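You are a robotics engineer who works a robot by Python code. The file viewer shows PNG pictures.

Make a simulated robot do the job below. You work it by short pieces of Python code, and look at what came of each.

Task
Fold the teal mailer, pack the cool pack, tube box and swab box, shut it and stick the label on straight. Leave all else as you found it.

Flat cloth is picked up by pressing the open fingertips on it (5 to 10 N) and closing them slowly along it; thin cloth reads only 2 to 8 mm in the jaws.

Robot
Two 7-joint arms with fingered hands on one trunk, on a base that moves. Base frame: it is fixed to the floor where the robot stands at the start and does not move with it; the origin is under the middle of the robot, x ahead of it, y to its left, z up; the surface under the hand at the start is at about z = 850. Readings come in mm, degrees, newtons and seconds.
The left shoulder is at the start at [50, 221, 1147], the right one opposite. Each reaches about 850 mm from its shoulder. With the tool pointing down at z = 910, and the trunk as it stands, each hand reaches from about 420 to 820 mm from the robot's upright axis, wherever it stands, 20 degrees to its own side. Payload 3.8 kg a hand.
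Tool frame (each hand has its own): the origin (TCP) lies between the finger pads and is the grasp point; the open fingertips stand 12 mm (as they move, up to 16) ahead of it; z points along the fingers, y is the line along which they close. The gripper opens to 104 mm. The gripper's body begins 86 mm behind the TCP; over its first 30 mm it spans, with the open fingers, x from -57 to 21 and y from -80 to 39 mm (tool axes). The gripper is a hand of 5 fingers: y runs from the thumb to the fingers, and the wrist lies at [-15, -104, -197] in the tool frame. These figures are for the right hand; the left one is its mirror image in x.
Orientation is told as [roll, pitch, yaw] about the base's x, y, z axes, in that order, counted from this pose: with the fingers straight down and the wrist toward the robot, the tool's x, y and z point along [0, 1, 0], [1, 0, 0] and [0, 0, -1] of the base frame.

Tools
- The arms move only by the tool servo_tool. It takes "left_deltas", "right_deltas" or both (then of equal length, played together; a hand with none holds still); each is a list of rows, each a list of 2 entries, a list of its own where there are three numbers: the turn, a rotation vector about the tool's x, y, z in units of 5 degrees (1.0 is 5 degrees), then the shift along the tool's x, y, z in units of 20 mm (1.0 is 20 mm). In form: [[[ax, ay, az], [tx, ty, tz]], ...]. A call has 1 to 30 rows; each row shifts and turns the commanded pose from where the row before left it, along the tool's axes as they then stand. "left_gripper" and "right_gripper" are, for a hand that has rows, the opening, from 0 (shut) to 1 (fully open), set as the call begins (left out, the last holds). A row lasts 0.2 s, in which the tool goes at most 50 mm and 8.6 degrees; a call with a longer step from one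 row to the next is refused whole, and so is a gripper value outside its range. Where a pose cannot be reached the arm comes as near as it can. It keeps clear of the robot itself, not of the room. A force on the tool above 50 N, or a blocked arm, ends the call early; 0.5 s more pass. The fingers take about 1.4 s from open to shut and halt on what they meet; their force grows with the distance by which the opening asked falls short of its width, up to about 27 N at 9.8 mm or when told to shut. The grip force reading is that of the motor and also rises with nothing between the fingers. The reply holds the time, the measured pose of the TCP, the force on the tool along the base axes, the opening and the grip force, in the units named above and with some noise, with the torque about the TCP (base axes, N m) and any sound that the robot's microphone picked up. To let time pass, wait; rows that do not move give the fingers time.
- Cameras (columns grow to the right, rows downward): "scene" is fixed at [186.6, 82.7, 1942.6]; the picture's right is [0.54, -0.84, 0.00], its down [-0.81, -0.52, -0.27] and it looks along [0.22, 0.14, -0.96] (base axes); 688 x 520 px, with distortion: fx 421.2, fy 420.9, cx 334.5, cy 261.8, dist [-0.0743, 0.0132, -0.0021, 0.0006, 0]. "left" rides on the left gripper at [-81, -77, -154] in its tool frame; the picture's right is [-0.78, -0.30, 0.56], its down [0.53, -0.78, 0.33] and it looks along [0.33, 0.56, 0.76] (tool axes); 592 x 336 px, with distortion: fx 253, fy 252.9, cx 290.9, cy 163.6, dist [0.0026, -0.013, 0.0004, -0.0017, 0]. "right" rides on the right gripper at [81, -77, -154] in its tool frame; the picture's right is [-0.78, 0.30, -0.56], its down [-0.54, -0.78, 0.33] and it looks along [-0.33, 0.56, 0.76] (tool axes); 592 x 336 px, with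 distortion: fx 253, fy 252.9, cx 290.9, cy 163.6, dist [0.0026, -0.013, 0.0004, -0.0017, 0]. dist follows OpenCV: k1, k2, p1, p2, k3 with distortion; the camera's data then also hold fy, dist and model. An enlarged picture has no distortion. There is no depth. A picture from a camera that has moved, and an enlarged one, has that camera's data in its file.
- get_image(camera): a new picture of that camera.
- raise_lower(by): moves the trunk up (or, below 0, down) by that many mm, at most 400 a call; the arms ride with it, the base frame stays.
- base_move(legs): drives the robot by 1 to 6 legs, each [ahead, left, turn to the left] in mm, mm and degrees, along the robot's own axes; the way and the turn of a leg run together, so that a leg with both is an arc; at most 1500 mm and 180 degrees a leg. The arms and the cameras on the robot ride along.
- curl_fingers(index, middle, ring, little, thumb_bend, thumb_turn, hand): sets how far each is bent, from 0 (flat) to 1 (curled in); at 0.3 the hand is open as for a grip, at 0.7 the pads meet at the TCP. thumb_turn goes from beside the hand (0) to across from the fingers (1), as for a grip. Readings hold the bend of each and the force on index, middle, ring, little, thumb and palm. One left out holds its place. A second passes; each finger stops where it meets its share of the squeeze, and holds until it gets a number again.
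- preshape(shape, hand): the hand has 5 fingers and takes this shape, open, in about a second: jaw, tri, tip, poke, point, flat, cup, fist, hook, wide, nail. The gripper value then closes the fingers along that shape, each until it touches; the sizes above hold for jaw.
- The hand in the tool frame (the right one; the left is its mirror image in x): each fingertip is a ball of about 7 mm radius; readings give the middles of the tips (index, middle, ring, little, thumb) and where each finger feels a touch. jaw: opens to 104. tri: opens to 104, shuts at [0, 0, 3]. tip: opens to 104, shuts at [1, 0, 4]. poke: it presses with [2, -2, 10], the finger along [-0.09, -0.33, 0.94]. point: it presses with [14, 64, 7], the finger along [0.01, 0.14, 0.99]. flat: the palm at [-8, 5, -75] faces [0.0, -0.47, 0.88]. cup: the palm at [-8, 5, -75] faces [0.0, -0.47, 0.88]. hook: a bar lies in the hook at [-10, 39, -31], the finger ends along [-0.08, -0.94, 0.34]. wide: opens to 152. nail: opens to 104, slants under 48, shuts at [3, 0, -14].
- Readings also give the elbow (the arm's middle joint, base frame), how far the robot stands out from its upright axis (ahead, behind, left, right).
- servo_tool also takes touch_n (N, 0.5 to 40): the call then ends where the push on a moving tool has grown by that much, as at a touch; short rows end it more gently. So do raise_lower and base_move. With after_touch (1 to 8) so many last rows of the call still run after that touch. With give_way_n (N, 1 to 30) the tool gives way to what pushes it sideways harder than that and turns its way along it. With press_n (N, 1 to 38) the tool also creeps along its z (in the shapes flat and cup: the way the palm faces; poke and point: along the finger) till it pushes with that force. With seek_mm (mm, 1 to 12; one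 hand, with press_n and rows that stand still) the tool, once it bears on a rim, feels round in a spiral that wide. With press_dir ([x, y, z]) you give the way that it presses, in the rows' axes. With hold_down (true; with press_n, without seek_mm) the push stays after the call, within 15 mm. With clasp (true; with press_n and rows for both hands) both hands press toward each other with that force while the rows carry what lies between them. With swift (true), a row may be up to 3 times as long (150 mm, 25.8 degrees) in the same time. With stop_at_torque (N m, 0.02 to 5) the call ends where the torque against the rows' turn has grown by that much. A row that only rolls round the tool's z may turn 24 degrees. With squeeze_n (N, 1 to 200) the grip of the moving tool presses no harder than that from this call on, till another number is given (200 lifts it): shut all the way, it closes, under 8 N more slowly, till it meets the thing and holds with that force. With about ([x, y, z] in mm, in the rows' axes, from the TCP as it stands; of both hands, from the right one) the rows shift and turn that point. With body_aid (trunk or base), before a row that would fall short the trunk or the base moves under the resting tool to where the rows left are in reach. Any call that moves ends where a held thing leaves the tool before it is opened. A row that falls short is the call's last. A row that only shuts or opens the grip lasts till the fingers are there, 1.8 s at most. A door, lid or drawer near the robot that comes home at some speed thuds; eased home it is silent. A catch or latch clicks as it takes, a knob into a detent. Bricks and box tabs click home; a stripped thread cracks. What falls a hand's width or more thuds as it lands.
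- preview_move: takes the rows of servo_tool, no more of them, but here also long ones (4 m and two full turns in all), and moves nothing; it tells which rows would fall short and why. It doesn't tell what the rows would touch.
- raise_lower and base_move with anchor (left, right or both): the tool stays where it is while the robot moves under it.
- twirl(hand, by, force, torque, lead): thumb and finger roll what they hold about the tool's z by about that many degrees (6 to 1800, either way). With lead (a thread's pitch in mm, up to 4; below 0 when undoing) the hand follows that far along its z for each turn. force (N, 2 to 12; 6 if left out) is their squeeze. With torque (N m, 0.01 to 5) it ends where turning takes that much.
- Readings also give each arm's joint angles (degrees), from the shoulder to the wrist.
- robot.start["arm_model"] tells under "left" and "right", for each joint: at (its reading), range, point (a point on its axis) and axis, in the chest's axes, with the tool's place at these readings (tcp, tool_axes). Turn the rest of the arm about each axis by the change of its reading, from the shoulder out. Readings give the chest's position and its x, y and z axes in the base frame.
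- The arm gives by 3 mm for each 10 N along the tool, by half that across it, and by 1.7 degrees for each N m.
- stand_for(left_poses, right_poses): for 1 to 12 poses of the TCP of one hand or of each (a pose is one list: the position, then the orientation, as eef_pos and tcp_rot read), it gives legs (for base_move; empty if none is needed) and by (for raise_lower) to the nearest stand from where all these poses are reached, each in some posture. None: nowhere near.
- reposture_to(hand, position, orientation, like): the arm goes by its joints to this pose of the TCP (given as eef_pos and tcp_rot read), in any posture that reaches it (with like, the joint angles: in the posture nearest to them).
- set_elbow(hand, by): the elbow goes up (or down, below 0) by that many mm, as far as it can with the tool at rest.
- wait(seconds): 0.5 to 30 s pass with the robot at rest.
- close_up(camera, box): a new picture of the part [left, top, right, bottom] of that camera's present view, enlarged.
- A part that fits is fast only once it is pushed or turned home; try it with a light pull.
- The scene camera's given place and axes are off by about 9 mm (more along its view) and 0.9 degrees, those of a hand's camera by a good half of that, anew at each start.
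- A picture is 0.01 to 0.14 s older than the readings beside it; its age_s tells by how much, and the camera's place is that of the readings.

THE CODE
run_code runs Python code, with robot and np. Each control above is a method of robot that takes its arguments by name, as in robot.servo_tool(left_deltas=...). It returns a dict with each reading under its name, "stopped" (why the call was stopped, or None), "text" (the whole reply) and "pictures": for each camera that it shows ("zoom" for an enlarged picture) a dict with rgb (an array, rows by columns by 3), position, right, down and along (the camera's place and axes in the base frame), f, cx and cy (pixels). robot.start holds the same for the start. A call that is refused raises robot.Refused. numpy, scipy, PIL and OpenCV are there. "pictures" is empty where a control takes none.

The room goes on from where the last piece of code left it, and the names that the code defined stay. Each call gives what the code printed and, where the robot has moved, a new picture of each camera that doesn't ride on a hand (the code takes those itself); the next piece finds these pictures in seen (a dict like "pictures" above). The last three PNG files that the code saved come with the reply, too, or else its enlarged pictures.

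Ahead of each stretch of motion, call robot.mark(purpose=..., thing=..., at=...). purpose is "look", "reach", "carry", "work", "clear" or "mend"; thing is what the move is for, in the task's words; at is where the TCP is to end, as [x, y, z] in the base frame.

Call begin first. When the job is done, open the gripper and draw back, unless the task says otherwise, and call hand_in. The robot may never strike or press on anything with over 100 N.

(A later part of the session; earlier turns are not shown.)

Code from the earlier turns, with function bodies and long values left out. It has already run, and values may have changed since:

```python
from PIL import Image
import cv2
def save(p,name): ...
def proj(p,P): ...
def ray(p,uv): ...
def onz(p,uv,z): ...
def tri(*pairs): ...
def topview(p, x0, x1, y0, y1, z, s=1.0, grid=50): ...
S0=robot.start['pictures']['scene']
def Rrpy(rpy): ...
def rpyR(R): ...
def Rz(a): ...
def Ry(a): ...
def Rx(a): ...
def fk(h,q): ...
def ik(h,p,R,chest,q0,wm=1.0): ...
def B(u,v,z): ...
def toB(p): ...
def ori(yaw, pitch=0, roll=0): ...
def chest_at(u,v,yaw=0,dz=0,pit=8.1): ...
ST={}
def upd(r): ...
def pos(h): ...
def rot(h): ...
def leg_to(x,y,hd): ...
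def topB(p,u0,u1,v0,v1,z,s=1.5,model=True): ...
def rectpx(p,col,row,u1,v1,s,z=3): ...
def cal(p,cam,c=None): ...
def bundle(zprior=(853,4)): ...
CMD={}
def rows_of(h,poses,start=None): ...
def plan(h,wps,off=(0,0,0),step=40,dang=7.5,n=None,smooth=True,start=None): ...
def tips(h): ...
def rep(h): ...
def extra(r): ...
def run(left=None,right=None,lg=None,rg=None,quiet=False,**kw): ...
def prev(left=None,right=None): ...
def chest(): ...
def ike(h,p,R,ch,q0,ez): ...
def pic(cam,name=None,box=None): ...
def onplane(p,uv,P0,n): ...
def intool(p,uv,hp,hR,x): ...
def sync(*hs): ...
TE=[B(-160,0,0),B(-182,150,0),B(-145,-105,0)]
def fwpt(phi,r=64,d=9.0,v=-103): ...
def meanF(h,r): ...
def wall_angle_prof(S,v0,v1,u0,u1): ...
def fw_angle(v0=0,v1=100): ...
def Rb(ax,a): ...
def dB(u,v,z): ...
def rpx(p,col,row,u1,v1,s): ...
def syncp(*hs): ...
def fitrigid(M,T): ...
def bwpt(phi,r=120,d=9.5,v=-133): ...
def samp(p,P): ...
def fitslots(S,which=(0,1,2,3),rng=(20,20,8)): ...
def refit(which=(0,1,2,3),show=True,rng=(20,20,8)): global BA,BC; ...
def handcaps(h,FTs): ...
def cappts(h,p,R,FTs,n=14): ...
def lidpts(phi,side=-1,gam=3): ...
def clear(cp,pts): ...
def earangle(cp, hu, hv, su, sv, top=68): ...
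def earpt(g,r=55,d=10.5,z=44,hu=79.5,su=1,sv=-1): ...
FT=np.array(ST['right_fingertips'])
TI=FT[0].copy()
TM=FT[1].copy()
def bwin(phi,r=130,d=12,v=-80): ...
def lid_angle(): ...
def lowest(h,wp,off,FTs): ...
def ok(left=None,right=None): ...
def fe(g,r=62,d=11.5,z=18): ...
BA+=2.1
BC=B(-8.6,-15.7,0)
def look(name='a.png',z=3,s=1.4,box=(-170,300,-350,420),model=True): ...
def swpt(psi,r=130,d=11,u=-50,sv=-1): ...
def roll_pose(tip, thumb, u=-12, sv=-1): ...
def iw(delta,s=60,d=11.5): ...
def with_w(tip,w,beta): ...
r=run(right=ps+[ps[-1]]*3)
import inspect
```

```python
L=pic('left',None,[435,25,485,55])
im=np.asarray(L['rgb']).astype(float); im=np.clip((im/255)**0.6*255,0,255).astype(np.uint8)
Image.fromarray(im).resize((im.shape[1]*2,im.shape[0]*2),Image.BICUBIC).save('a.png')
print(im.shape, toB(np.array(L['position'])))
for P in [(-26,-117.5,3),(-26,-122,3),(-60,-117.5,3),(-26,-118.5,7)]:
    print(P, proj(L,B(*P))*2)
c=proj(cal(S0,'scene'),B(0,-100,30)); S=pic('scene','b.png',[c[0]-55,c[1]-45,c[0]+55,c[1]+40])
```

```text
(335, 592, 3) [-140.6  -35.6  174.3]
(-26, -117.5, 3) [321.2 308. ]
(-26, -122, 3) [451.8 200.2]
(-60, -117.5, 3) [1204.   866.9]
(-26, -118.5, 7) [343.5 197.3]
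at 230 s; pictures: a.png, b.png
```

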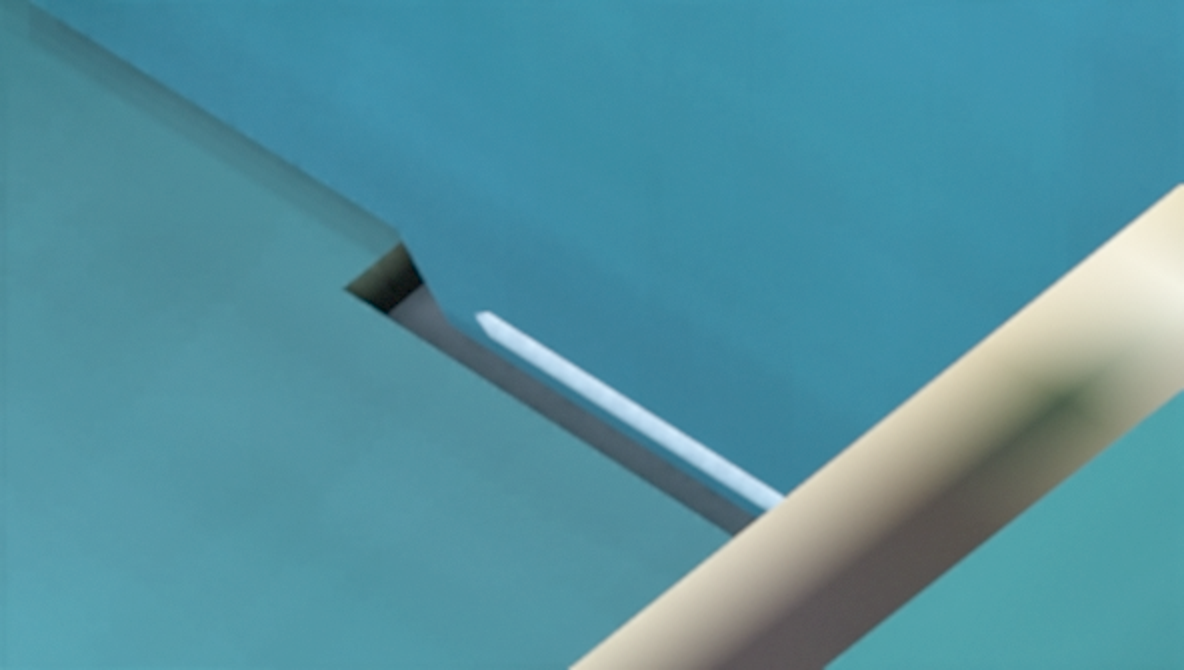

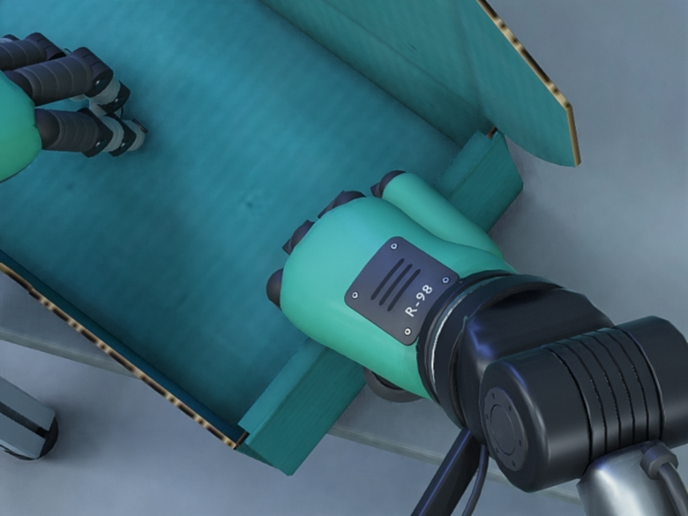

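```python
p,R=CMD['right']
robot.mark(purpose='work',thing='right side wall tabs of the mailer',at=list(p+dB(0,-2,-6)))
ps=[(p+dB(0,-1,-3),R),(p+dB(0,-2,-6),R),(p+dB(0,-2,-6),R),(p+dB(0,-2,-6),R)]
r=run(right=ps)
print([l for l in r['text'].split('\n') if not l.startswith(('left_','right_'))])
L=pic('left','a.png',[425,15,505,62])
```

```text
right t 231.1 tcpB [ -12.4 -127.5   30.8] err [-0.4 -1.   4.8] rot [-0.4 -8.7 87.3] F(B) [ 0.2 -2.8  6.8] w 12.3 ff [11.6, 4.4, 2.5, 2.5, 24.1, 0.0] q [ 71.  53. -71. 105. 101. -53. -41.]
  >> right joints allow a turn about the tool's z of: [180.0, -150.0]
['time: 231.1', "right joints allow a turn about the tool's z of: [180.0, -150.0]", 'trunk travel left (down, up): [-224.0, 233.0]', 'robot x, y, heading: [-206.4, 414.2, 6.9]', 'stands out: [536.0, 391.0, 450.0, 512.0]', 'chest position: [-199.4, 414.6, 1150.7]', 'chest axes: [[0.9831, 0.1189, -0.1389], [-0.12, 0.9928, 0.0003], [0.1379, 0.0164, 0.9903]]']
at 232 s; pictures: scene, a.png
```

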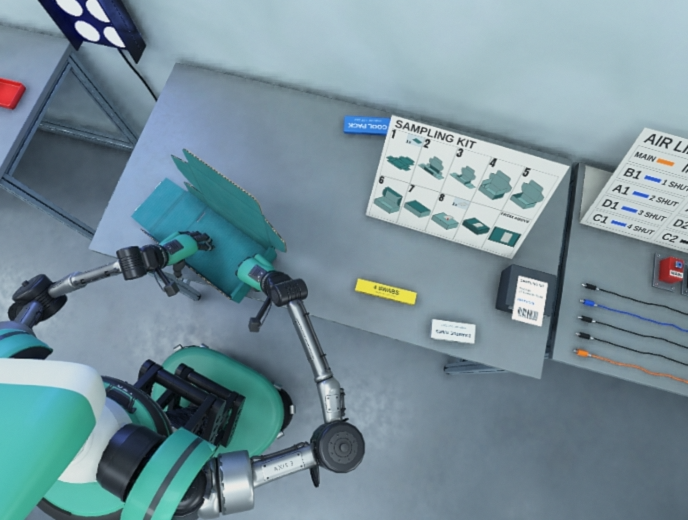

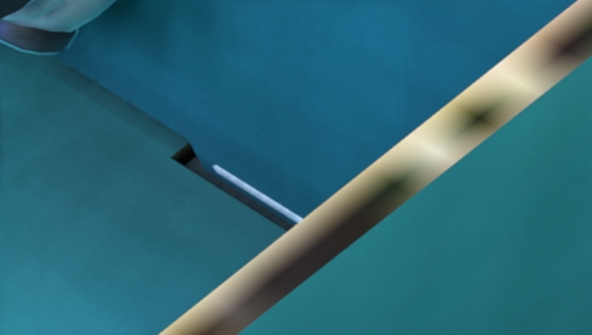

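```python
import linecache
def topW(p,x0,x1,y0,y1,z,s=2.0,g=50):
    xs=x1-np.arange(int((x1-x0)*s))/s; ys=y1-np.arange(int((y1-y0)*s))/s
    X,Y=np.meshgrid(xs,ys,indexing='ij'); P=np.stack([X,Y,np.full_like(X,z)],-1)
    uv=proj(p,P).astype(np.float32)
    im=np.ascontiguousarray(cv2.remap(np.asarray(p['rgb']).astype(np.uint8),uv[...,0],uv[...,1],cv2.INTER_CUBIC))
    ov=im.copy(); px=lambda x,y:(int(round((y1-y)*s)),int(round((x1-x)*s)))
    for x in range(int(np.ceil(x0/g))*g,int(x1),g):
        cv2.line(ov,px(x,y0),px(x,y1),(255,255,0),1)
        for i_ in (im,ov): cv2.putText(i_,str(x),(2,px(x,0)[1]-2),0,0.4,(255,0,0),1)
    for y in range(int(np.ceil(y0/g))*g,int(y1),g):
        cv2.line(ov,px(x0,y),px(x1,y),(255,255,0),1)
        for i_ in (im,ov): cv2.putText(i_,str(y),(px(0,y)[0]+2,12),0,0.4,(255,0,0),1)
    return cv2.addWeighted(im,0.75,ov,0.25,0)
Z1=pic('scene','a.png',[345,262,490,371]); Z2=pic('scene','b.png',[330,95,420,163]); Z3=pic('scene','c.png',[475,255,575,335])
print(TE)
```

```text
[array([196.5, 511.4, 850. ]), array([151.2, 656. , 850. ]), array([227.8, 410. , 850. ])]
at 235 s; pictures: a.png, b.png, c.png
```

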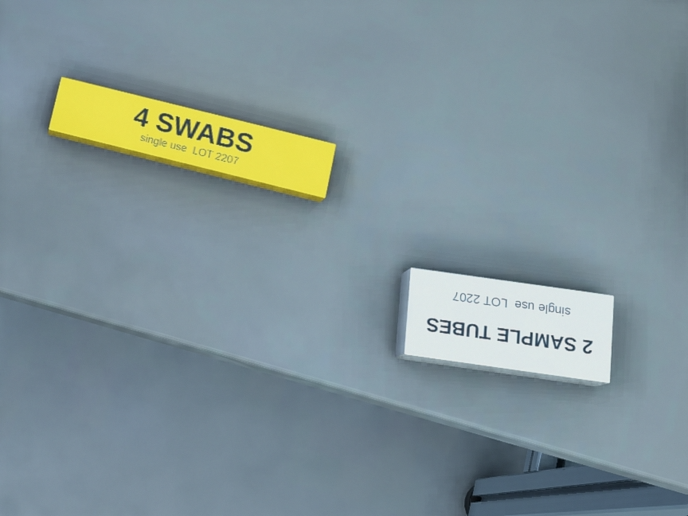

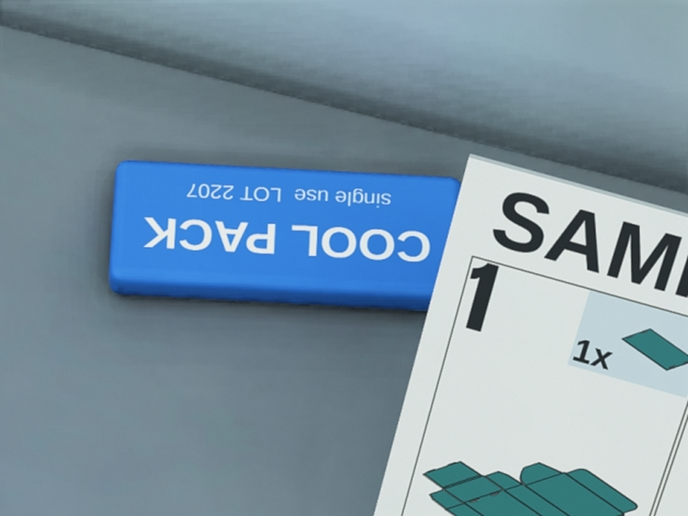

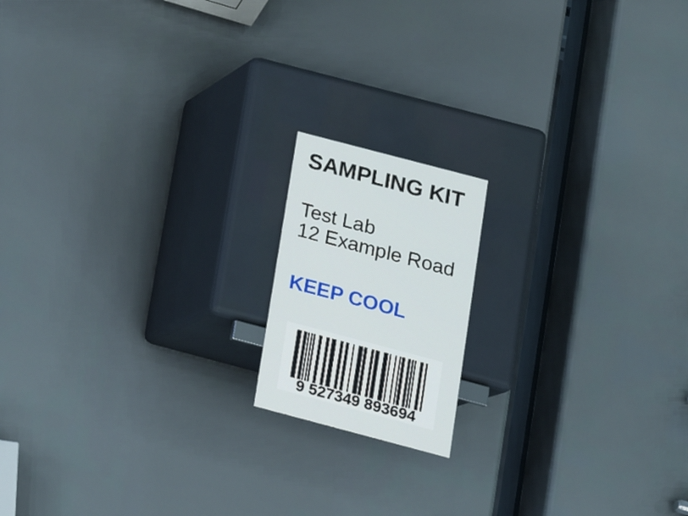

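```python
def hfit(p,top,bot):
    Pb=onz(p,bot,850); best=min((np.linalg.norm(proj(p,Pb+[0,0,h])-np.array(top)),h) for h in np.arange(5,140,0.5)); return Pb,best
print('swab',hfit(Z1,(49,130),(49,136)),hfit(Z1,(326,197),(321,202)))
print('tube',hfit(Z1,(405,354),(396,358)),hfit(Z1,(411,267),(402,273)))
print('disp',hfit(Z3,(252,57),(184,104)),hfit(Z3,(212,314),(146,341)))
def rect(p,px,z):
    P=np.array([onz(p,q,z) for q in px]); c=P.mean(0); a=(P[1]-P[0]+P[2]-P[3])/2; b=(P[0]-P[3]+P[1]-P[2])/2
    print(np.round(P[:,:2]).tolist(),'c',c,'len',np.linalg.norm(a).round(1),'wid',np.linalg.norm(b).round(1),'yaw of short',np.degrees(np.arctan2(a[1],a[0])).round(1)+90,np.degrees(np.arctan2(b[1],b[0])).round(1)); return P
SW=rect(Z1,[(62,77),(336,143),(326,197),(49,130)],872)
TU=rect(Z1,[(411,267),(613,295),(610,382),(405,354)],880)
CP=rect(Z2,[(116,160),(461,178),(459,296),(110,278)],875)
LB=rect(Z3,[(297,131),(488,180),(450,458),(254,406)],950)
E=[onz(Z1,q,850) for q in [(0,291),(688,488)]]+list(TE); E=np.array(E)[:,:2]; print(E)
c0=E.mean(0); t=np.linalg.svd(E-c0)[2][0]; t=t*np.sign(-t[1]); nT=np.array([-t[1],t[0]]); print(c0,t,nT,np.degrees(np.arctan2(nT[1],nT[0])),(E-c0)@nT,(BC[:2]-c0)@nT,(BC[:2]-c0)@t)
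```

```text
swab (array([401.2, 160.3, 850. ]), (np.float64(1.279296812052233), np.float64(16.0))) (array([453.6,   9.8, 850. ]), (np.float64(0.11617096342308442), np.float64(16.0)))
tube (array([400.4, -69.7, 850. ]), (np.float64(0.09493876145958133), np.float64(23.0))) (array([443.6, -49. , 850. ]), (np.float64(0.2922330141245197), np.float64(23.0)))
disp (array([ 666. , -146.3,  850. ]), (np.float64(2.470622711532463), np.float64(73.5))) (array([ 564.8, -180. ,  850. ]), (np.float64(1.7782080213298097), np.float64(70.0)))
[[430.0, 171.0], [482.0, 21.0], [452.0, 10.0], [400.0, 161.0]] c [440.9  90.7 872. ] len 159.0 wid 31.7 yaw of short 19.200000000000003 19.4
[[442.0, -48.0], [489.0, -148.0], [447.0, -169.0], [399.0, -69.0]] c [ 444.2 -108.5  880. ] len 110.9 wid 47.5 yaw of short 25.299999999999997 25.8
[[829.0, 470.0], [897.0, 350.0], [851.0, 323.0], [782.0, 443.0]] c [839.7 396.7 875. ] len 137.9 wid 53.7 yaw of short 29.700000000000003 30.2
[[637.0, -168.0], [659.0, -239.0], [553.0, -274.0], [530.0, -203.0]] c [ 594.9 -220.8  950. ] len 74.6 wid 111.7 yaw of short 17.799999999999997 18.0
[[ 310.9  135.8]
 [ 426.7 -238.7]
 [ 196.5  511.4]
 [ 151.2  656. ]
 [ 227.8  410. ]]
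[262.6 294.9] [ 0.3 -1. ] [1.  0.3] 17.0777401948914 [-0.6  0.1  0.4 -0.5  0.6] 95.34314831084431 -210.9498038601519
at 235 s; pictures: none, as the robot has not moved
```

```python
E0=c0.copy(); ET=t.copy(); EN=nT.copy()
MX=np.array([-1,1,1.]); FTL=FT*MX; TIL=TI*MX; TML=TM*MX; print(FT)
def beL(g,r,d,z,hu=84): return earpt(g,r,d,z,hu,1,1)
def feL(g,r=62,d=11.5,z=18): return earpt(g,r,d,z,-83.5,-1,1)
def keyposes():
    Lk=[(beL(0,64,12,19),ori(-102,18,13),TIL),(beL(62,64,10.5,27),ori(-84,13,7),TIL),(beL(119,68,10.5,42,82.5),ori(-53,7),TIL),(B(12,165,70),ori(-62,4),TIL),
        (B(-116,185,100),ori(-73,12),TML),(B(-116,180,17),ori(-73,22),TML),(feL(60,64,z=23),ori(-65,15),TML),(feL(120,79,z=38),ori(-65,8),TML),(B(-58,303,-32),ori(-88),TML),(swpt(88,140,12,-3,1),ori(-90,-10),TML)]
    Lk=[(P-R@o,R) for P,R,o in Lk]+[roll_pose(iw(0),with_w(iw(0),68,36),sv=1)[0],(B(-12,124,28),ori(-90,0))]
    Rk=[(B(-12,-127,31),ori(90,-9)),(B(-12,-108,15),ori(90,5))]
    return Lk,Rk
BC_old,BA_old=BC.copy(),BA
ch=chest()
for ba,d,s in [(27,52,-130),(27,52,-100),(24,38,-130),(24,38,-100),(24,38,-70)]:
    BC=np.r_[E0+ET*s+EN*d,850]; BA=ba; Lk,Rk=keyposes(); out=[]
    for h,ks in (('left',Lk),('right',Rk)):
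        q=np.array(ST[h+'_joint angles'])
        for p,R in ks:
            q,e,m,_=ik(h,p,R,ch,q); out.append((round(e),round(m)))
    print(ba,d,s,BC,out,'swab end',toB(SW[[0,3]])[:,:2].tolist())
BC,BA=BC_old.copy(),BA_old
```

```text
[[ 10.5  96.  -24.7]
 [-10.5 107.  -19.4]
 [-31.6  96.4 -25.1]
 [-55.   75.1 -36.7]
 [ -2.2 -36.    5.8]]
27 52 -130 [274.1 434.4 850. ] [(0, 42), (0, 21), (0, 8), (0, 4), (69, 0), (47, 0), (8, 0), (0, 5), (0, 15), (0, 15), (0, 17), (0, 25), (0, 28), (0, 34)] swab end [[19.002284227855274, -305.51209149052164], [-12.430206996053352, -301.0467365870583]]
27 52 -100 [282.9 405.8 850. ] [(0, 42), (0, 22), (0, 10), (0, 5), (65, 0), (38, 0), (2, 0), (0, 7), (0, 12), (0, 14), (0, 16), (0, 27), (0, 25), (0, 32)] swab end [[24.171638499508553, -275.96081780538015], [-7.260852724400058, -271.49546290191677]]
24 38 -130 [260.7 430.3 850. ] [(0, 43), (0, 22), (0, 7), (0, 5), (68, 0), (48, 0), (8, 0), (0, 4), (0, 18), (0, 16), (0, 18), (0, 24), (0, 31), (0, 36)] swab end [[48.863458011938484, -305.7862103907726], [17.240345305992502, -302.9720245863142]]
24 38 -100 [269.6 401.7 850. ] [(0, 43), (0, 22), (0, 10), (0, 5), (65, 0), (41, 0), (3, 0), (0, 6), (0, 15), (0, 15), (0, 18), (0, 27), (0, 29), (0, 35)] swab end [[52.47913369671234, -276.0048926002092], [20.856020990766368, -273.1907067957507]]
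24 38 -70 [278.4 373.  850. ] [(0, 44), (0, 23), (0, 12), (0, 6), (58, 0), (30, 0), (0, 1), (0, 9), (0, 12), (0, 15), (0, 18), (0, 29), (0, 26), (0, 33)] swab end [[56.094809381486215, -246.22357480964564], [24.471696675540258, -243.40938900518717]]
at 235 s; pictures: none, as the robot has not moved
```

```python
def chest_at(x,y,hd,ch=None):
    cp,cR=ch or chest(); x0,y0,h0=ST['robot x, y, heading']; Q=Rz(hd-h0)
    return (np.array([x,y,0])+Q@(cp-np.array([x0,y0,0])),Q@cR)
def sd(P): P=np.array(P)[...,:2]-E0; return np.round(np.stack([P@ET,P@EN],-1),1)
def W(s,d,z=0): return np.r_[E0+ET*s+EN*d,850+z]
x0,y0,h0=ST['robot x, y, heading']
for ba,d,s,rs,rd,hd in [(27,52,-190,-130,-440,22),(27,52,-170,-130,-440,22),(27,52,-190,-150,-440,22),(27,52,-190,-130,-460,20),(29,60,-190,-110,-440,24),(27,52,-200,-120,-430,19)]:
    BC=W(s,d); BA=ba; Lk,Rk=keyposes(); out=[]; rp=W(rs,rd); ch=chest_at(rp[0],rp[1],hd)
    for h,ks in (('left',Lk),('right',Rk)):
        q=np.array(ST[h+'_joint angles'])
        for p,R in ks:
            q,e,m,_=ik(h,p,R,ch,q); out.append((round(e),round(m)))
    print((ba,d,s,rs,rd,hd),toB(rp)[:2],out)
BC,BA=BC_old.copy(),BA_old
print(sd([x0,y0]),sd(BC))
```

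```text
(27, 52, -190, -130, -440, 22) [-495.    25.7] [(0, 37), (0, 44), (0, 25), (0, 31), (0, 8), (0, 8), (0, 20), (0, 21), (0, 42), (0, 35), (0, 34), (0, 41), (0, 42), (0, 42)]
(27, 52, -170, -130, -440, 22) [-491.5   45.4] [(0, 38), (0, 44), (0, 24), (0, 29), (0, 6), (0, 7), (0, 18), (0, 20), (0, 42), (0, 36), (0, 36), (0, 40), (0, 41), (0, 42)]
(27, 52, -190, -150, -440, 22) [-491.5   45.4] [(0, 38), (0, 44), (0, 24), (0, 29), (0, 6), (0, 7), (0, 18), (0, 20), (0, 42), (0, 36), (0, 36), (0, 40), (0, 41), (0, 42)]
(27, 52, -190, -130, -460, 20) [-514.7   29.1] [(0, 37), (0, 43), (0, 27), (0, 33), (0, 10), (0, 10), (0, 22), (0, 24), (0, 42), (0, 34), (0, 33), (0, 40), (0, 39), (0, 41)]
(29, 60, -190, -110, -440, 24) [-505.7   25. ] [(0, 37), (0, 43), (0, 27), (0, 33), (0, 10), (0, 10), (0, 22), (0, 24), (0, 42), (0, 34), (0, 34), (0, 42), (0, 41), (0, 42)]
(27, 52, -200, -120, -430, 19) [-488.6    4.3] [(0, 37), (0, 44), (0, 21), (0, 28), (0, 7), (0, 6), (0, 17), (0, 18), (0, 30), (0, 37), (0, 32), (0, 38), (0, 42), (0, 43)]
[-251.8 -413.3] [-210.9   95.3]
at 235 s; pictures: none, as the robot has not moved
```

```python
rpF=W(-130,-440); hdF=22.0; BCF=W(-190,52); BAF=27.0
Q=Rz(h0-hdF); BCI=np.array([x0,y0,0])+Q@(BCF-np.r_[rpF[:2],0]); BAI=BAF+h0-hdF; print(sd(BCI),BAI)
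BC,BA=BC_old.copy(),BA_old
pr=pos('right')+[0,0,0.8]; Rr=CMD['right'][1]; offc=Rr.T@(BC-pr)
CMD_r0=(pr,Rr)
Rp=[(CMD['right'][0]*0.5+pr*0.5,Rr),CMD_r0,CMD_r0]+plan('right',[(BCI,Rz(BAI-BA)@Rr)],off=offc,n=8,start=CMD_r0)
pl,Rl_=CMD['left']; w0=[(B(-62,42,60),Rl_,30),(B(-62,50,108),ori(-12,3),30)]
BC,BA=BCI.copy(),BAI
wl=w0+[(B(-50,150,122),ori(-45,6,2)),(B(20,222,105)-ori(-80,10,6)@TIL,ori(-80,10,6)),(B(100,220,72)-ori(-102,14,10)@TIL,ori(-102,14,10))]
Lp=plan('left',wl,step=42,dang=8); print(len(Lp),len(Rp))
JL=np.array(ST['left_fingertips'])
for p,R in Lp: 
    cp=cappts('left',p,R,JL); print(toB(p).round(),min(clear(cp,lidpts(86,1)).items(),key=lambda a:a[1]),min((round(float((Q_[:,2]-r_).min())),nm) for nm,Q_,r_ in cp))
print(ok(Lp,Rp))
BC,BA=BC_old.copy(),BA_old
```

```text
[-181.5   77.4] 11.899999999999999
14 11
[-34.  87.  38.] ('lit', 43) (22, 'mid')
[-34.  88.  66.] ('lit', 44) (50, 'mid')
[-32.  93.  94.] ('lit', 44) (79, 'idx')
[-35. 106. 111.] ('lit', 47) (97, 'idx')
[-43. 128. 116.] ('lit', 54) (101, 'idx')
[-50. 150. 122.] ('lit', 61) (105, 'idx')
[-37. 185. 117.] ('lit', 48) (100, 'idx')
[-23. 220. 112.] ('lit', 40) (94, 'idx')
[ -9. 256. 108.] ('lit', 47) (88, 'idx')
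[  4. 291. 103.] ('lit', 66) (82, 'idx')
[ 22. 321.  97.] ('lit', 85) (76, 'idx')
[ 59. 318.  89.] ('ring', 78) (67, 'idx')
[ 97. 316.  81.] ('mid', 74) (57, 'idx')
[135. 313.  73.] ('palmI', 77) (48, 'idx')
14 rows: ['every row is in reach']
True
at 237 s; pictures: scene
```

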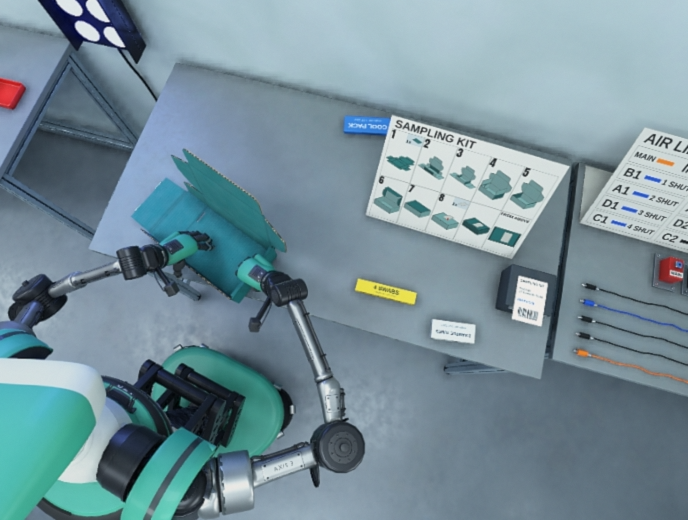

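```python
robot.mark(purpose='carry',thing='mailer, turned so that its left side panel overhangs the table edge',at=[float(x) for x in Rp[-1][0]])
r=run(Lp,Rp,lg=1.0); print(r.get('right_touch'))
BC,BA=BCI.copy(),BAI
S=look(); print(fitslots(S,(0,1)))
Z=pic('left','b.png')
```

```text
left t 241.1 tcpB [ 42.9 302.7  68.1] err [ 0.3 -1.1 -5.3] rot [  9.2  14.3 -90.5] F(B) [-0.7 -0.  -0.2] w 97.6 ff [0.0, 0.1, 0.1, 0.0, 0.0, 0.0] q [  69.   37.  -30.   59.   71. -102.  -93.]
right t 241.1 tcpB [  13.4 -160.8   32.4] err [-0.8 -0.6  0.8] rot [ -0.4  -8.9 102. ] F(B) [ 0.3 -0.3  0.1] w 12.2 ff [14.6, 4.1, 2.0, 0.0, 20.7, 0.0] q [ 71.  49. -67.  91. 113. -68. -64.]
  >> left joints allow a turn about the tool's z of: [70.0, -280.0]
  >> right joints allow a turn about the tool's z of: [210.0, -120.0]
[[7.2, 8.5, 2.5], [-10.3, 9.1, 1.9], [-28.1, 6.0, -2.4], None, [0.6, 0.2, 0.6]]
(array([13. , -1.8, -6.6]), np.float64(-44.66388888888889))
at 244 s; pictures: scene, a.png, b.png
```

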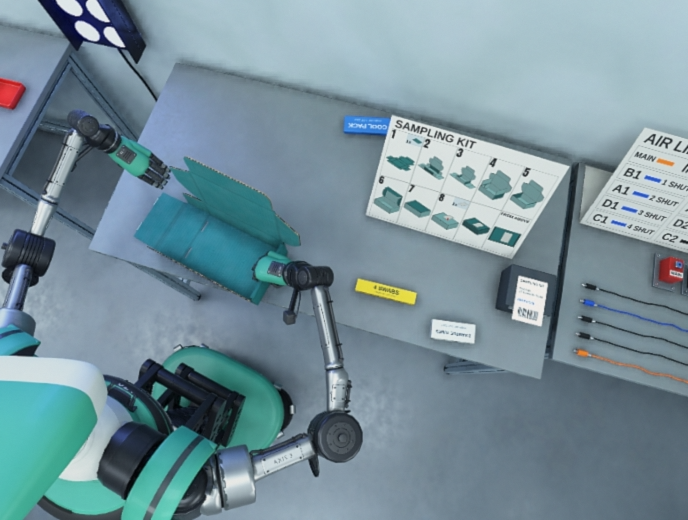

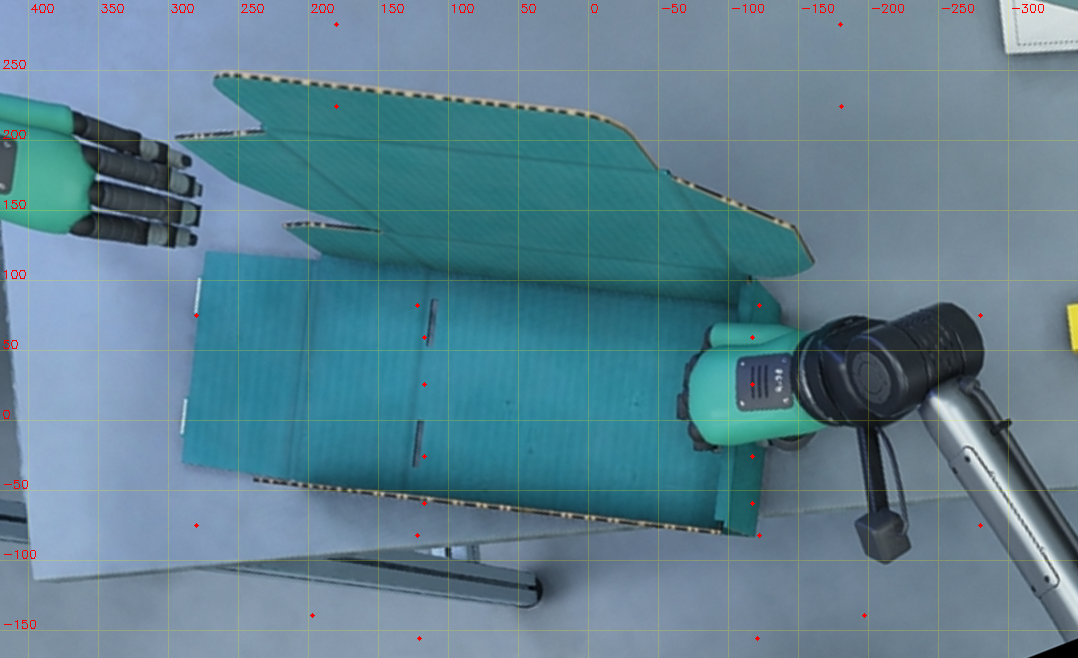

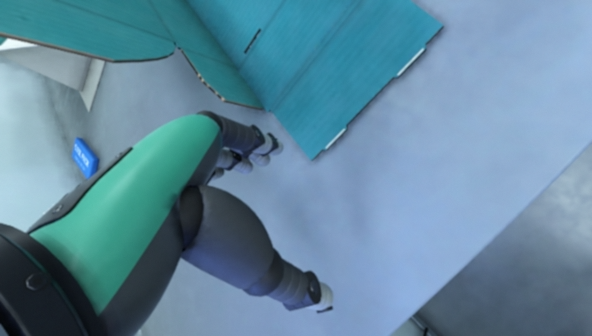

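```python
leg=leg_to(rpF[0],rpF[1],hdF); print(leg)
robot.mark(purpose='carry',thing='mailer, turned so that its left side panel overhangs the table edge',at=[float(x) for x in BCF+Rz(BAF)@np.array([-12,-127,31.])])
oldp=ST['robot x, y, heading']
r=upd(robot.base_move(legs=[leg])); print(r['stopped'],r['time'],r['robot x, y, heading'],r['right_ft_force'],r['right_finger forces']); extra(r)
def carry_cmd(oldp):
    n_=ST['robot x, y, heading']; Q=Rz(n_[2]-oldp[2])
    for h in ('left','right'):
        p,R=CMD[h]; CMD[h]=(np.r_[n_[:2],0]+Q@(p-np.r_[oldp[:2],0]),Q@R)
carry_cmd(oldp)
BC,BA=BCF.copy(),BAF
rep('left'); rep('right')
S=look(); x,f=fitslots(S,(0,1),(30,20,14)); print(x,f)
```

```text
[-21.256606463497388, -123.18838858602396, 15.1]
None 245.8 [-197.1, 291.0, 22.3] [-1.1, 0.5, -0.1] [14.3, 5.8, 1.9, 0.1, 21.2, 0.0]
left t 245.8 tcpB [135.7 313.   68.2] err [ 2.8 -5.  -5.2] rot [  9.2  14.3 -75.3] F(B) [0.1 0.  0.2] w 97.6 ff [0.0, 0.1, 0.1, 0.1, 0.0, 0.1] q [  69.   37.  -30.   59.   71. -102.  -93.]
right t 245.8 tcpB [ -12.7 -128.2   32.6] err [-0.6 -4.6  1. ] rot [ -0.1  -8.9 117.1] F(B) [-0.8  0.9 -0.1] w 12.4 ff [14.3, 5.8, 1.9, 0.1, 21.2, 0.0] q [ 71.  49. -67.  91. 113. -68. -64.]
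[16.8 -1.4 -6.6] -46.61388888888888
at 246 s; pictures: scene, a.png
```

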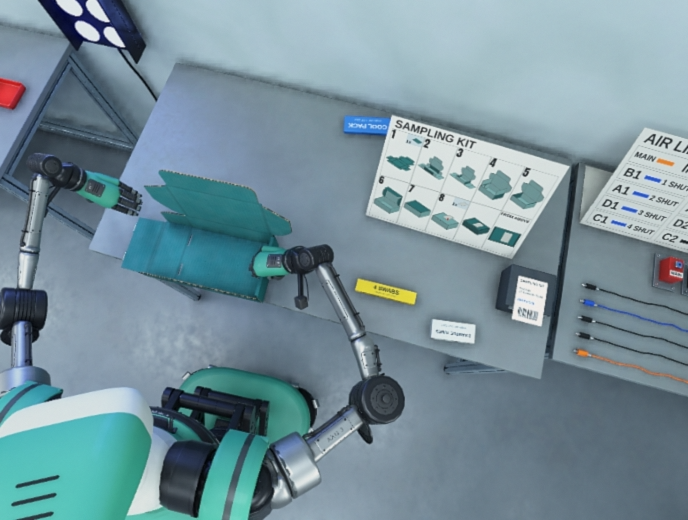

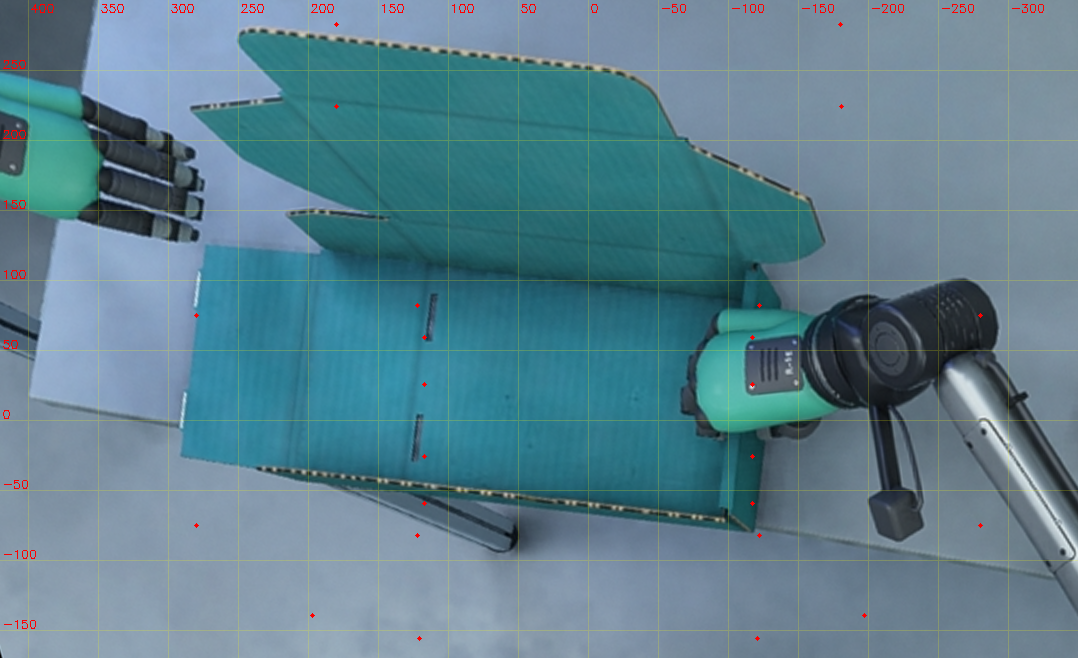

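```python
syncp('right'); p,R=CMD['right']
Rp=plan('right',[(p+dB(-3,0,-0.5),Rz(7.0)@R)],n=3)
r=run(right=Rp)
robot.mark(purpose='reach',thing='back left ear of the mailer',at=[float(x) for x in beL(0,64,12,19)-ori(-102,18,13)@TIL])
r=upd(robot.curl_fingers(hand='left',index=0,middle=0,ring=0,little=0,thumb_bend=0.6,thumb_turn=1.0)); print(r['left_fingertips'],r['left_bend'],r['time'])
S=look(); x,f=fitslots(S,(0,1),(30,20,14)); print(x,f)
BC=B(x[0],x[1],0); BA+=x[2]; print(sd(BC),BA,toB(tips('left')),toB(tips('right')),lid_angle())
S=look(); Z=pic('left','b.png')
```

```text
right t 249.3 tcpB [ -15.6 -127.    30.9] err [ 0.1  1.2 -1.2] rot [ -0.3  -8.8 124.1] F(B) [0.5 0.5 0. ] w 12.1 ff [14.3, 5.2, 1.1, 0.1, 19.9, 0.0] q [ 71.  46. -67.  88. 114. -74. -71.]
  >> right joints allow a turn about the tool's z of: [210.0, -120.0]
[[-9.1, 71.4, -3.5], [10.6, 100.8, -15.1], [31.7, 96.2, -23.9], [50.1, 66.0, -26.2], [-0.4, -20.9, 2.4]] [0.21, 0.04, 0.0, 0.18, 0.41, 1.0] 250.7
[-4.8  0.6  0.9] -45.56666666666667
[-189.8   47.1] 27.865257920428814 [[120.2 244.5  52.7]
 [130.  209.3  59.6]
 [149.2 206.3  72.4]
 [172.9 229.5  84.9]
 [150.1 330.5  71.2]] [[ -19.2 -114.9   30.4]
 [  -3.4 -114.5   29.9]
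 [  14.1 -113.8   33.1]
 [  27.7 -113.4   45. ]
 [ -12.2 -133.8   30. ]] (np.float64(24.475), np.float64(85.5))
at 251 s; pictures: scene, a.png, b.png
```

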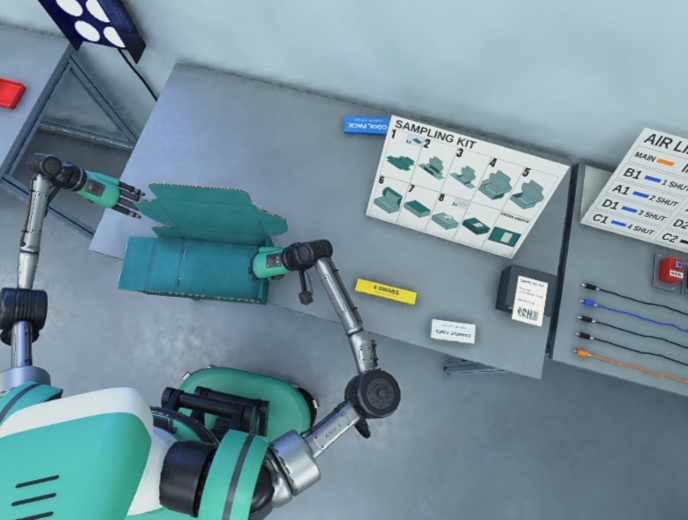

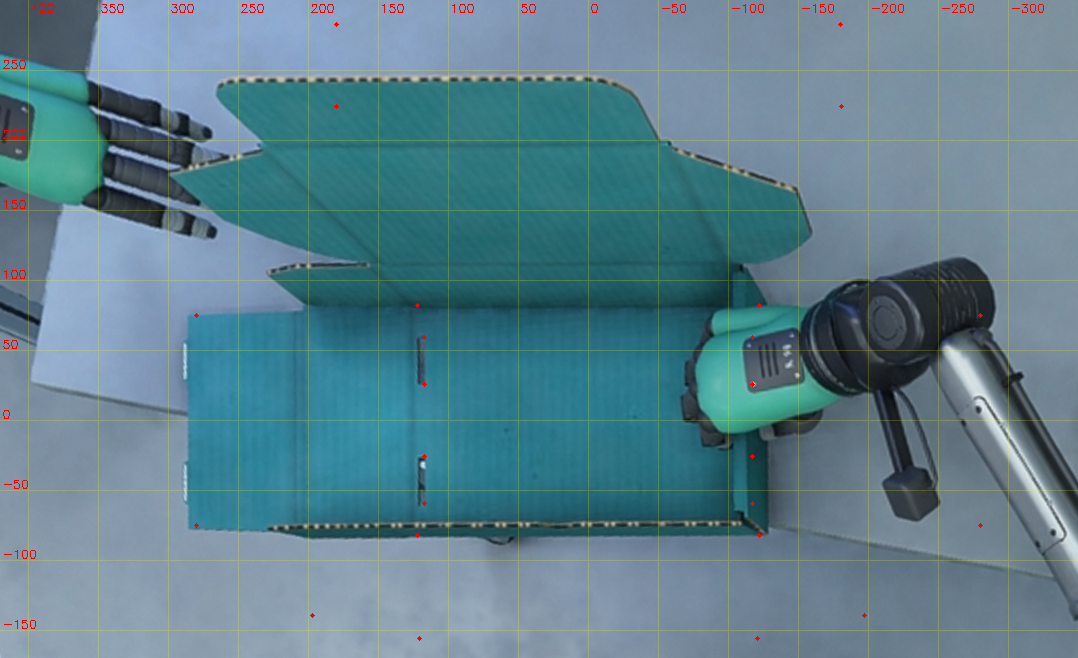

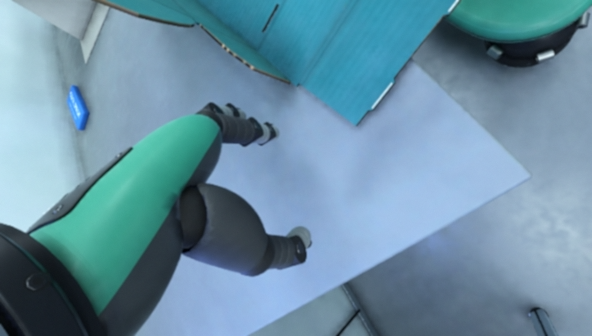

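```python
syncp('right'); syncp('left'); p,R=CMD['right']
Rh=ori(95,3); ph=B(-12,-124,20)
Rp=[(p,R)]*2+plan('right',[(B(-12,-126,29),ori(95.5,-5)),(ph,Rh)],n=5)
Lp=plan('left',[(B(108,215,45),ori(-102,16,12))],off=TIL,n=7)
robot.mark(purpose='reach',thing='base of the mailer, to hold it down',at=[float(x) for x in ph])
r=run(Lp,Rp,rg=1.0); print(r.get('right_touch'),toB(tips('right')),r['left_fingertips'],r['left_bend'])
if not r['stopped']:
    r=run(right=[(ph+dB(0,0,-5),Rh)]*6,press_n=20,hold_down=True); print(r.get('right_touch'),toB(tips('right')),r['left_fingertips'],toB(tips('left')))
S=look(); print(fitslots(S,(0,1),(12,12,6))); Z=pic('right','b.png')
```

```text
left t 252.7 tcpB [142.6 307.7  50.3] err [-0.9 -0.3 -0. ] rot [ 11.   16.2 -74.8] F(B) [-0.6 -0.5 -0.2] w 107.2 ff [0.0, 0.0, 0.0, 0.0, 0.1, 0.0] q [ 65.  38. -30.  64.  70. -98. -92.]
right t 252.7 tcpB [ -12.3 -124.6   18.9] err [-0.3 -0.6 -1.1] rot [ -0.5   3.1 122.8] F(B) [ 0.2  0.7 -0.6] w 98.0 ff [0.0, 0.1, 0.0, 0.0, 0.0, 0.0] q [ 76.  44. -72.  92. 103. -74. -60.]
  >> left joints allow a turn about the tool's z of: [90.0, -290.0]
  >> right joints allow a turn about the tool's z of: [200.0, -130.0]
  >> heard: click, click, click, click
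None [[ -23.   -68.5   13.1]
 [  -5.7  -65.5   12. ]
 [  10.8  -62.    16.1]
 [  25.9  -63.8   35. ]
 [  -6.9 -183.7   20.7]] [[-11.2, 93.9, -19.7], [10.5, 105.7, -20.4], [31.7, 96.2, -23.9], [53.6, 75.5, -37.3], [-5.5, -25.7, 5.3]] [0.02, 0.0, 0.0, 0.01, 0.7, 1.0]
right t 254.5 tcpB [ -11.7 -123.6   15.2] err [-0.2 -0.7  6.8] rot [ -1.    0.6 122.6] F(B) [-0.9 -5.2 22.8] w 97.9 ff [0.0, 21.6, 0.0, 0.0, 0.1, 0.0] q [ 74.  45. -70.  90. 104. -73. -63.]
  >> right joints allow a turn about the tool's z of: [210.0, -120.0]
[None, [-6.8, 61.8, 12.4], None, None, None] [[ -22.3  -67.3   11.8]
 [  -5.   -64.3   11. ]
 [  11.6  -61.    15.3]
 [  26.   -63.2   33.9]
 [  -6.6 -182.8   14.4]] [[-12.4, 97.7, -27.1], [10.5, 105.7, -20.4], [31.7, 96.2, -23.9], [53.6, 75.5, -37.3], [1.8, -34.9, 6.6]] [[101.8 212.1  46.9]
 [123.5 200.   42.6]
 [144.6 202.5  52.4]
 [166.4 213.   74.9]
 [151.5 340.2  54.8]]
(array([0.1, 0.2, 0.2]), np.float64(-45.763888888888886))
at 257 s; pictures: scene, a.png, b.png
```

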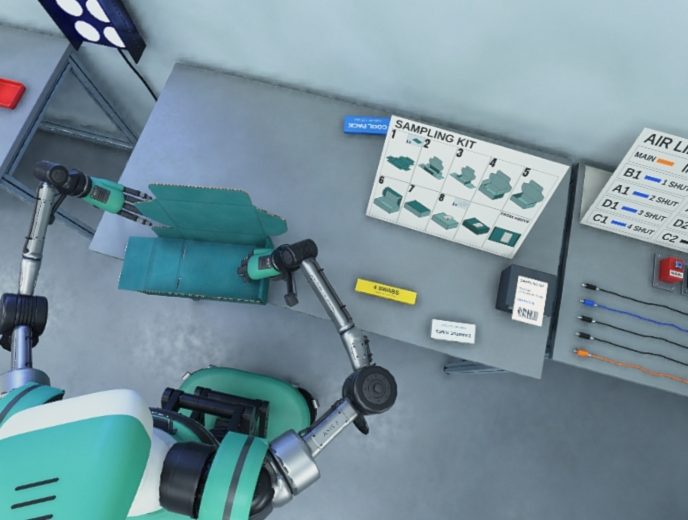

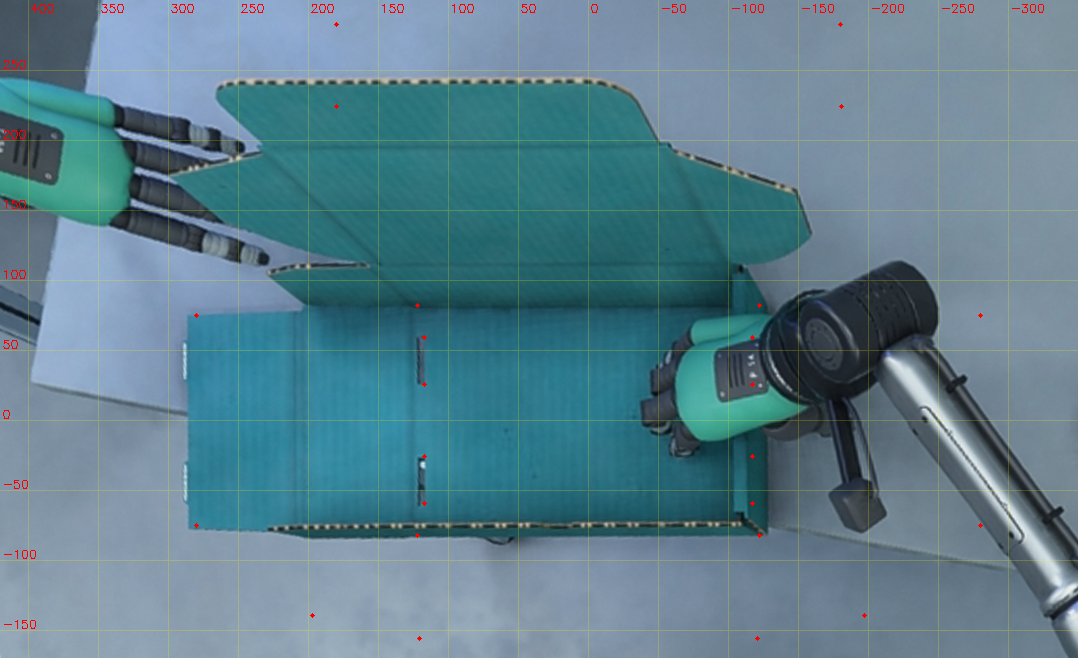

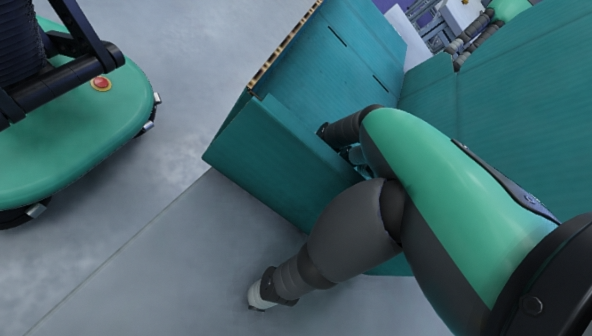

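```python
FTL=np.array(ST['left_fingertips']); TIL=FTL[0].copy(); TML=FTL[1].copy()
syncp('left')
wpA=[(beL(0,70,13,24),ori(-102,18,13),16),(beL(2,64,11.5,19),ori(-102,18,13),12)]
wpB=[(beL(15,63,10.5,19),ori(-101,18,13),12),(beL(30,63,10.5,19),ori(-98,17,12),13),(beL(45,63,10.5,21),ori(-94,16,10),14),(beL(62,64,10.5,27,83),ori(-84,13,7)),(beL(80,65,10.5,34,83),ori(-73,9,3)),(beL(97,66,10.5,40,82.5),ori(-63,7,0)),(beL(110,67,10.5,42,82.5),ori(-56,7,0)),(beL(119,68,10.5,42,82.5),ori(-53,7,0))]
def mirror_caps(cp): return [(nm,P*np.array([1,-1,1]),r_) for nm,P,r_ in cp]
for w in wpA+wpB:
    cp=cappts('left',w[0]-w[1]@TIL,w[1],FTL)
    print(toB(w[0]),min(clear(cp,lidpts(85.5,1)).items(),key=lambda a:a[1]),lowest('left',[w],TIL,FTL),earangle(cp,83,123,1,1),toB(w[0]+w[1]@(FTL[4]-TIL)))
psA=plan('left',wpA,off=TIL); psB=plan('left',wpB,off=TIL,step=16,start=psA[-1]); print(len(psA),len(psB)); ok(psA+psB)
```

```text
[ 97. 193.  24.] ('mid', 60) [(13, 'mid')] (-3, 'idx', 79) [146.1 320.9  36.8]
[ 93.3 187.4  19. ] ('mid', 54) [(8, 'mid')] (0, 'idx', 76) [142.3 315.2  31.8]
[ 77.8 186.6  19. ] ('mid', 48) [(8, 'mid')] (14, 'idx', 64) [124.7 315.3  31.8]
[ 61.6 182.8  19. ] ('mid', 43) [(7, 'mid')] (29, 'idx', 64) [101.2 314.2  29.1]
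[ 46.9 175.   21. ] ('mid', 40) [(9, 'mid')] (44, 'idx', 63) [ 76.1 309.2  28. ]
[ 31.4 162.3  27. ] ('mid', 39) [(14, 'mid')] (62, 'idx', 65) [ 35.3 299.8  25.9]
[ 20.8 144.6  34. ] ('ring', 37) [(14, 'th')] (80, 'idx', 66) [ -3.7 279.5  22.2]
[ 15.7 125.4  40. ] ('ring', 33) [(15, 'th')] (97, 'idx', 67) [-33.3 252.8  22.7]
[ 15.9 110.   42. ] ('ring', 29) [(17, 'th')] (111, 'mid', 45) [-48.2 230.4  24.7]
[17.9 99.2 42. ] ('ring', 26) [(17, 'th')] (123, 'mid', 45) [-52.4 216.2  24.7]
3 14
17 rows: ['every row is in reach']
at 259 s; pictures: scene
```

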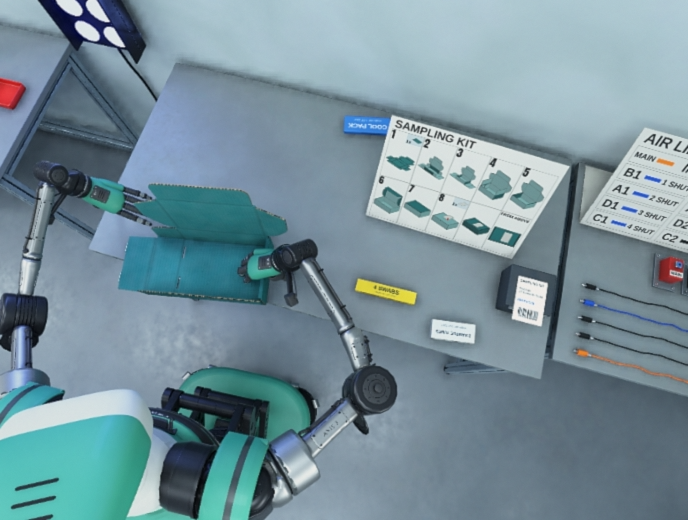

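```python
r=run(psA,quiet=True); print(r.get('left_touch'),toB(tips('left'))[:2],r['left_ft_force'])
robot.mark(purpose='work',thing='back left ear of the mailer',at=[float(x) for x in psB[-1][0]])
r=run(psB+[psB[-1]]*3); print(r.get('left_touch'),toB(tips('left'))[:2],meanF('left',r))
c=proj(cal(S0,'scene'),B(0,120,30)); S=pic('scene','b.png',[c[0]-60,c[1]-50,c[0]+60,c[1]+40]); Z=pic('left','c.png')
```

```text
None [[ 92.4 188.4  18.3]
 [114.1 176.2  14.2]] [0.3, -0.1, -0.3]
left t 266.5 tcpB [-33.  188.6  28.3] err [-0.5  1.9  1.3] rot [ -0.2   7.6 -25.5] F(B) [-0.   0.6 -1.5] w 118.9 ff [0.0, 1.0, 0.0, 0.1, 0.0, 0.1] q [ 27.  48. -17. 121.  63. -86.  -9.]
  >> left joints allow a turn about the tool's z of: [180.0, -70.0]
[None, [3.9, 115.4, -21.3], None, None, None] [[ 15.7 103.6  38.4]
 [ 39.4 106.7  34.5]] [-0.2  1.  -0.2]
at 267 s; pictures: scene, b.png, c.png
```

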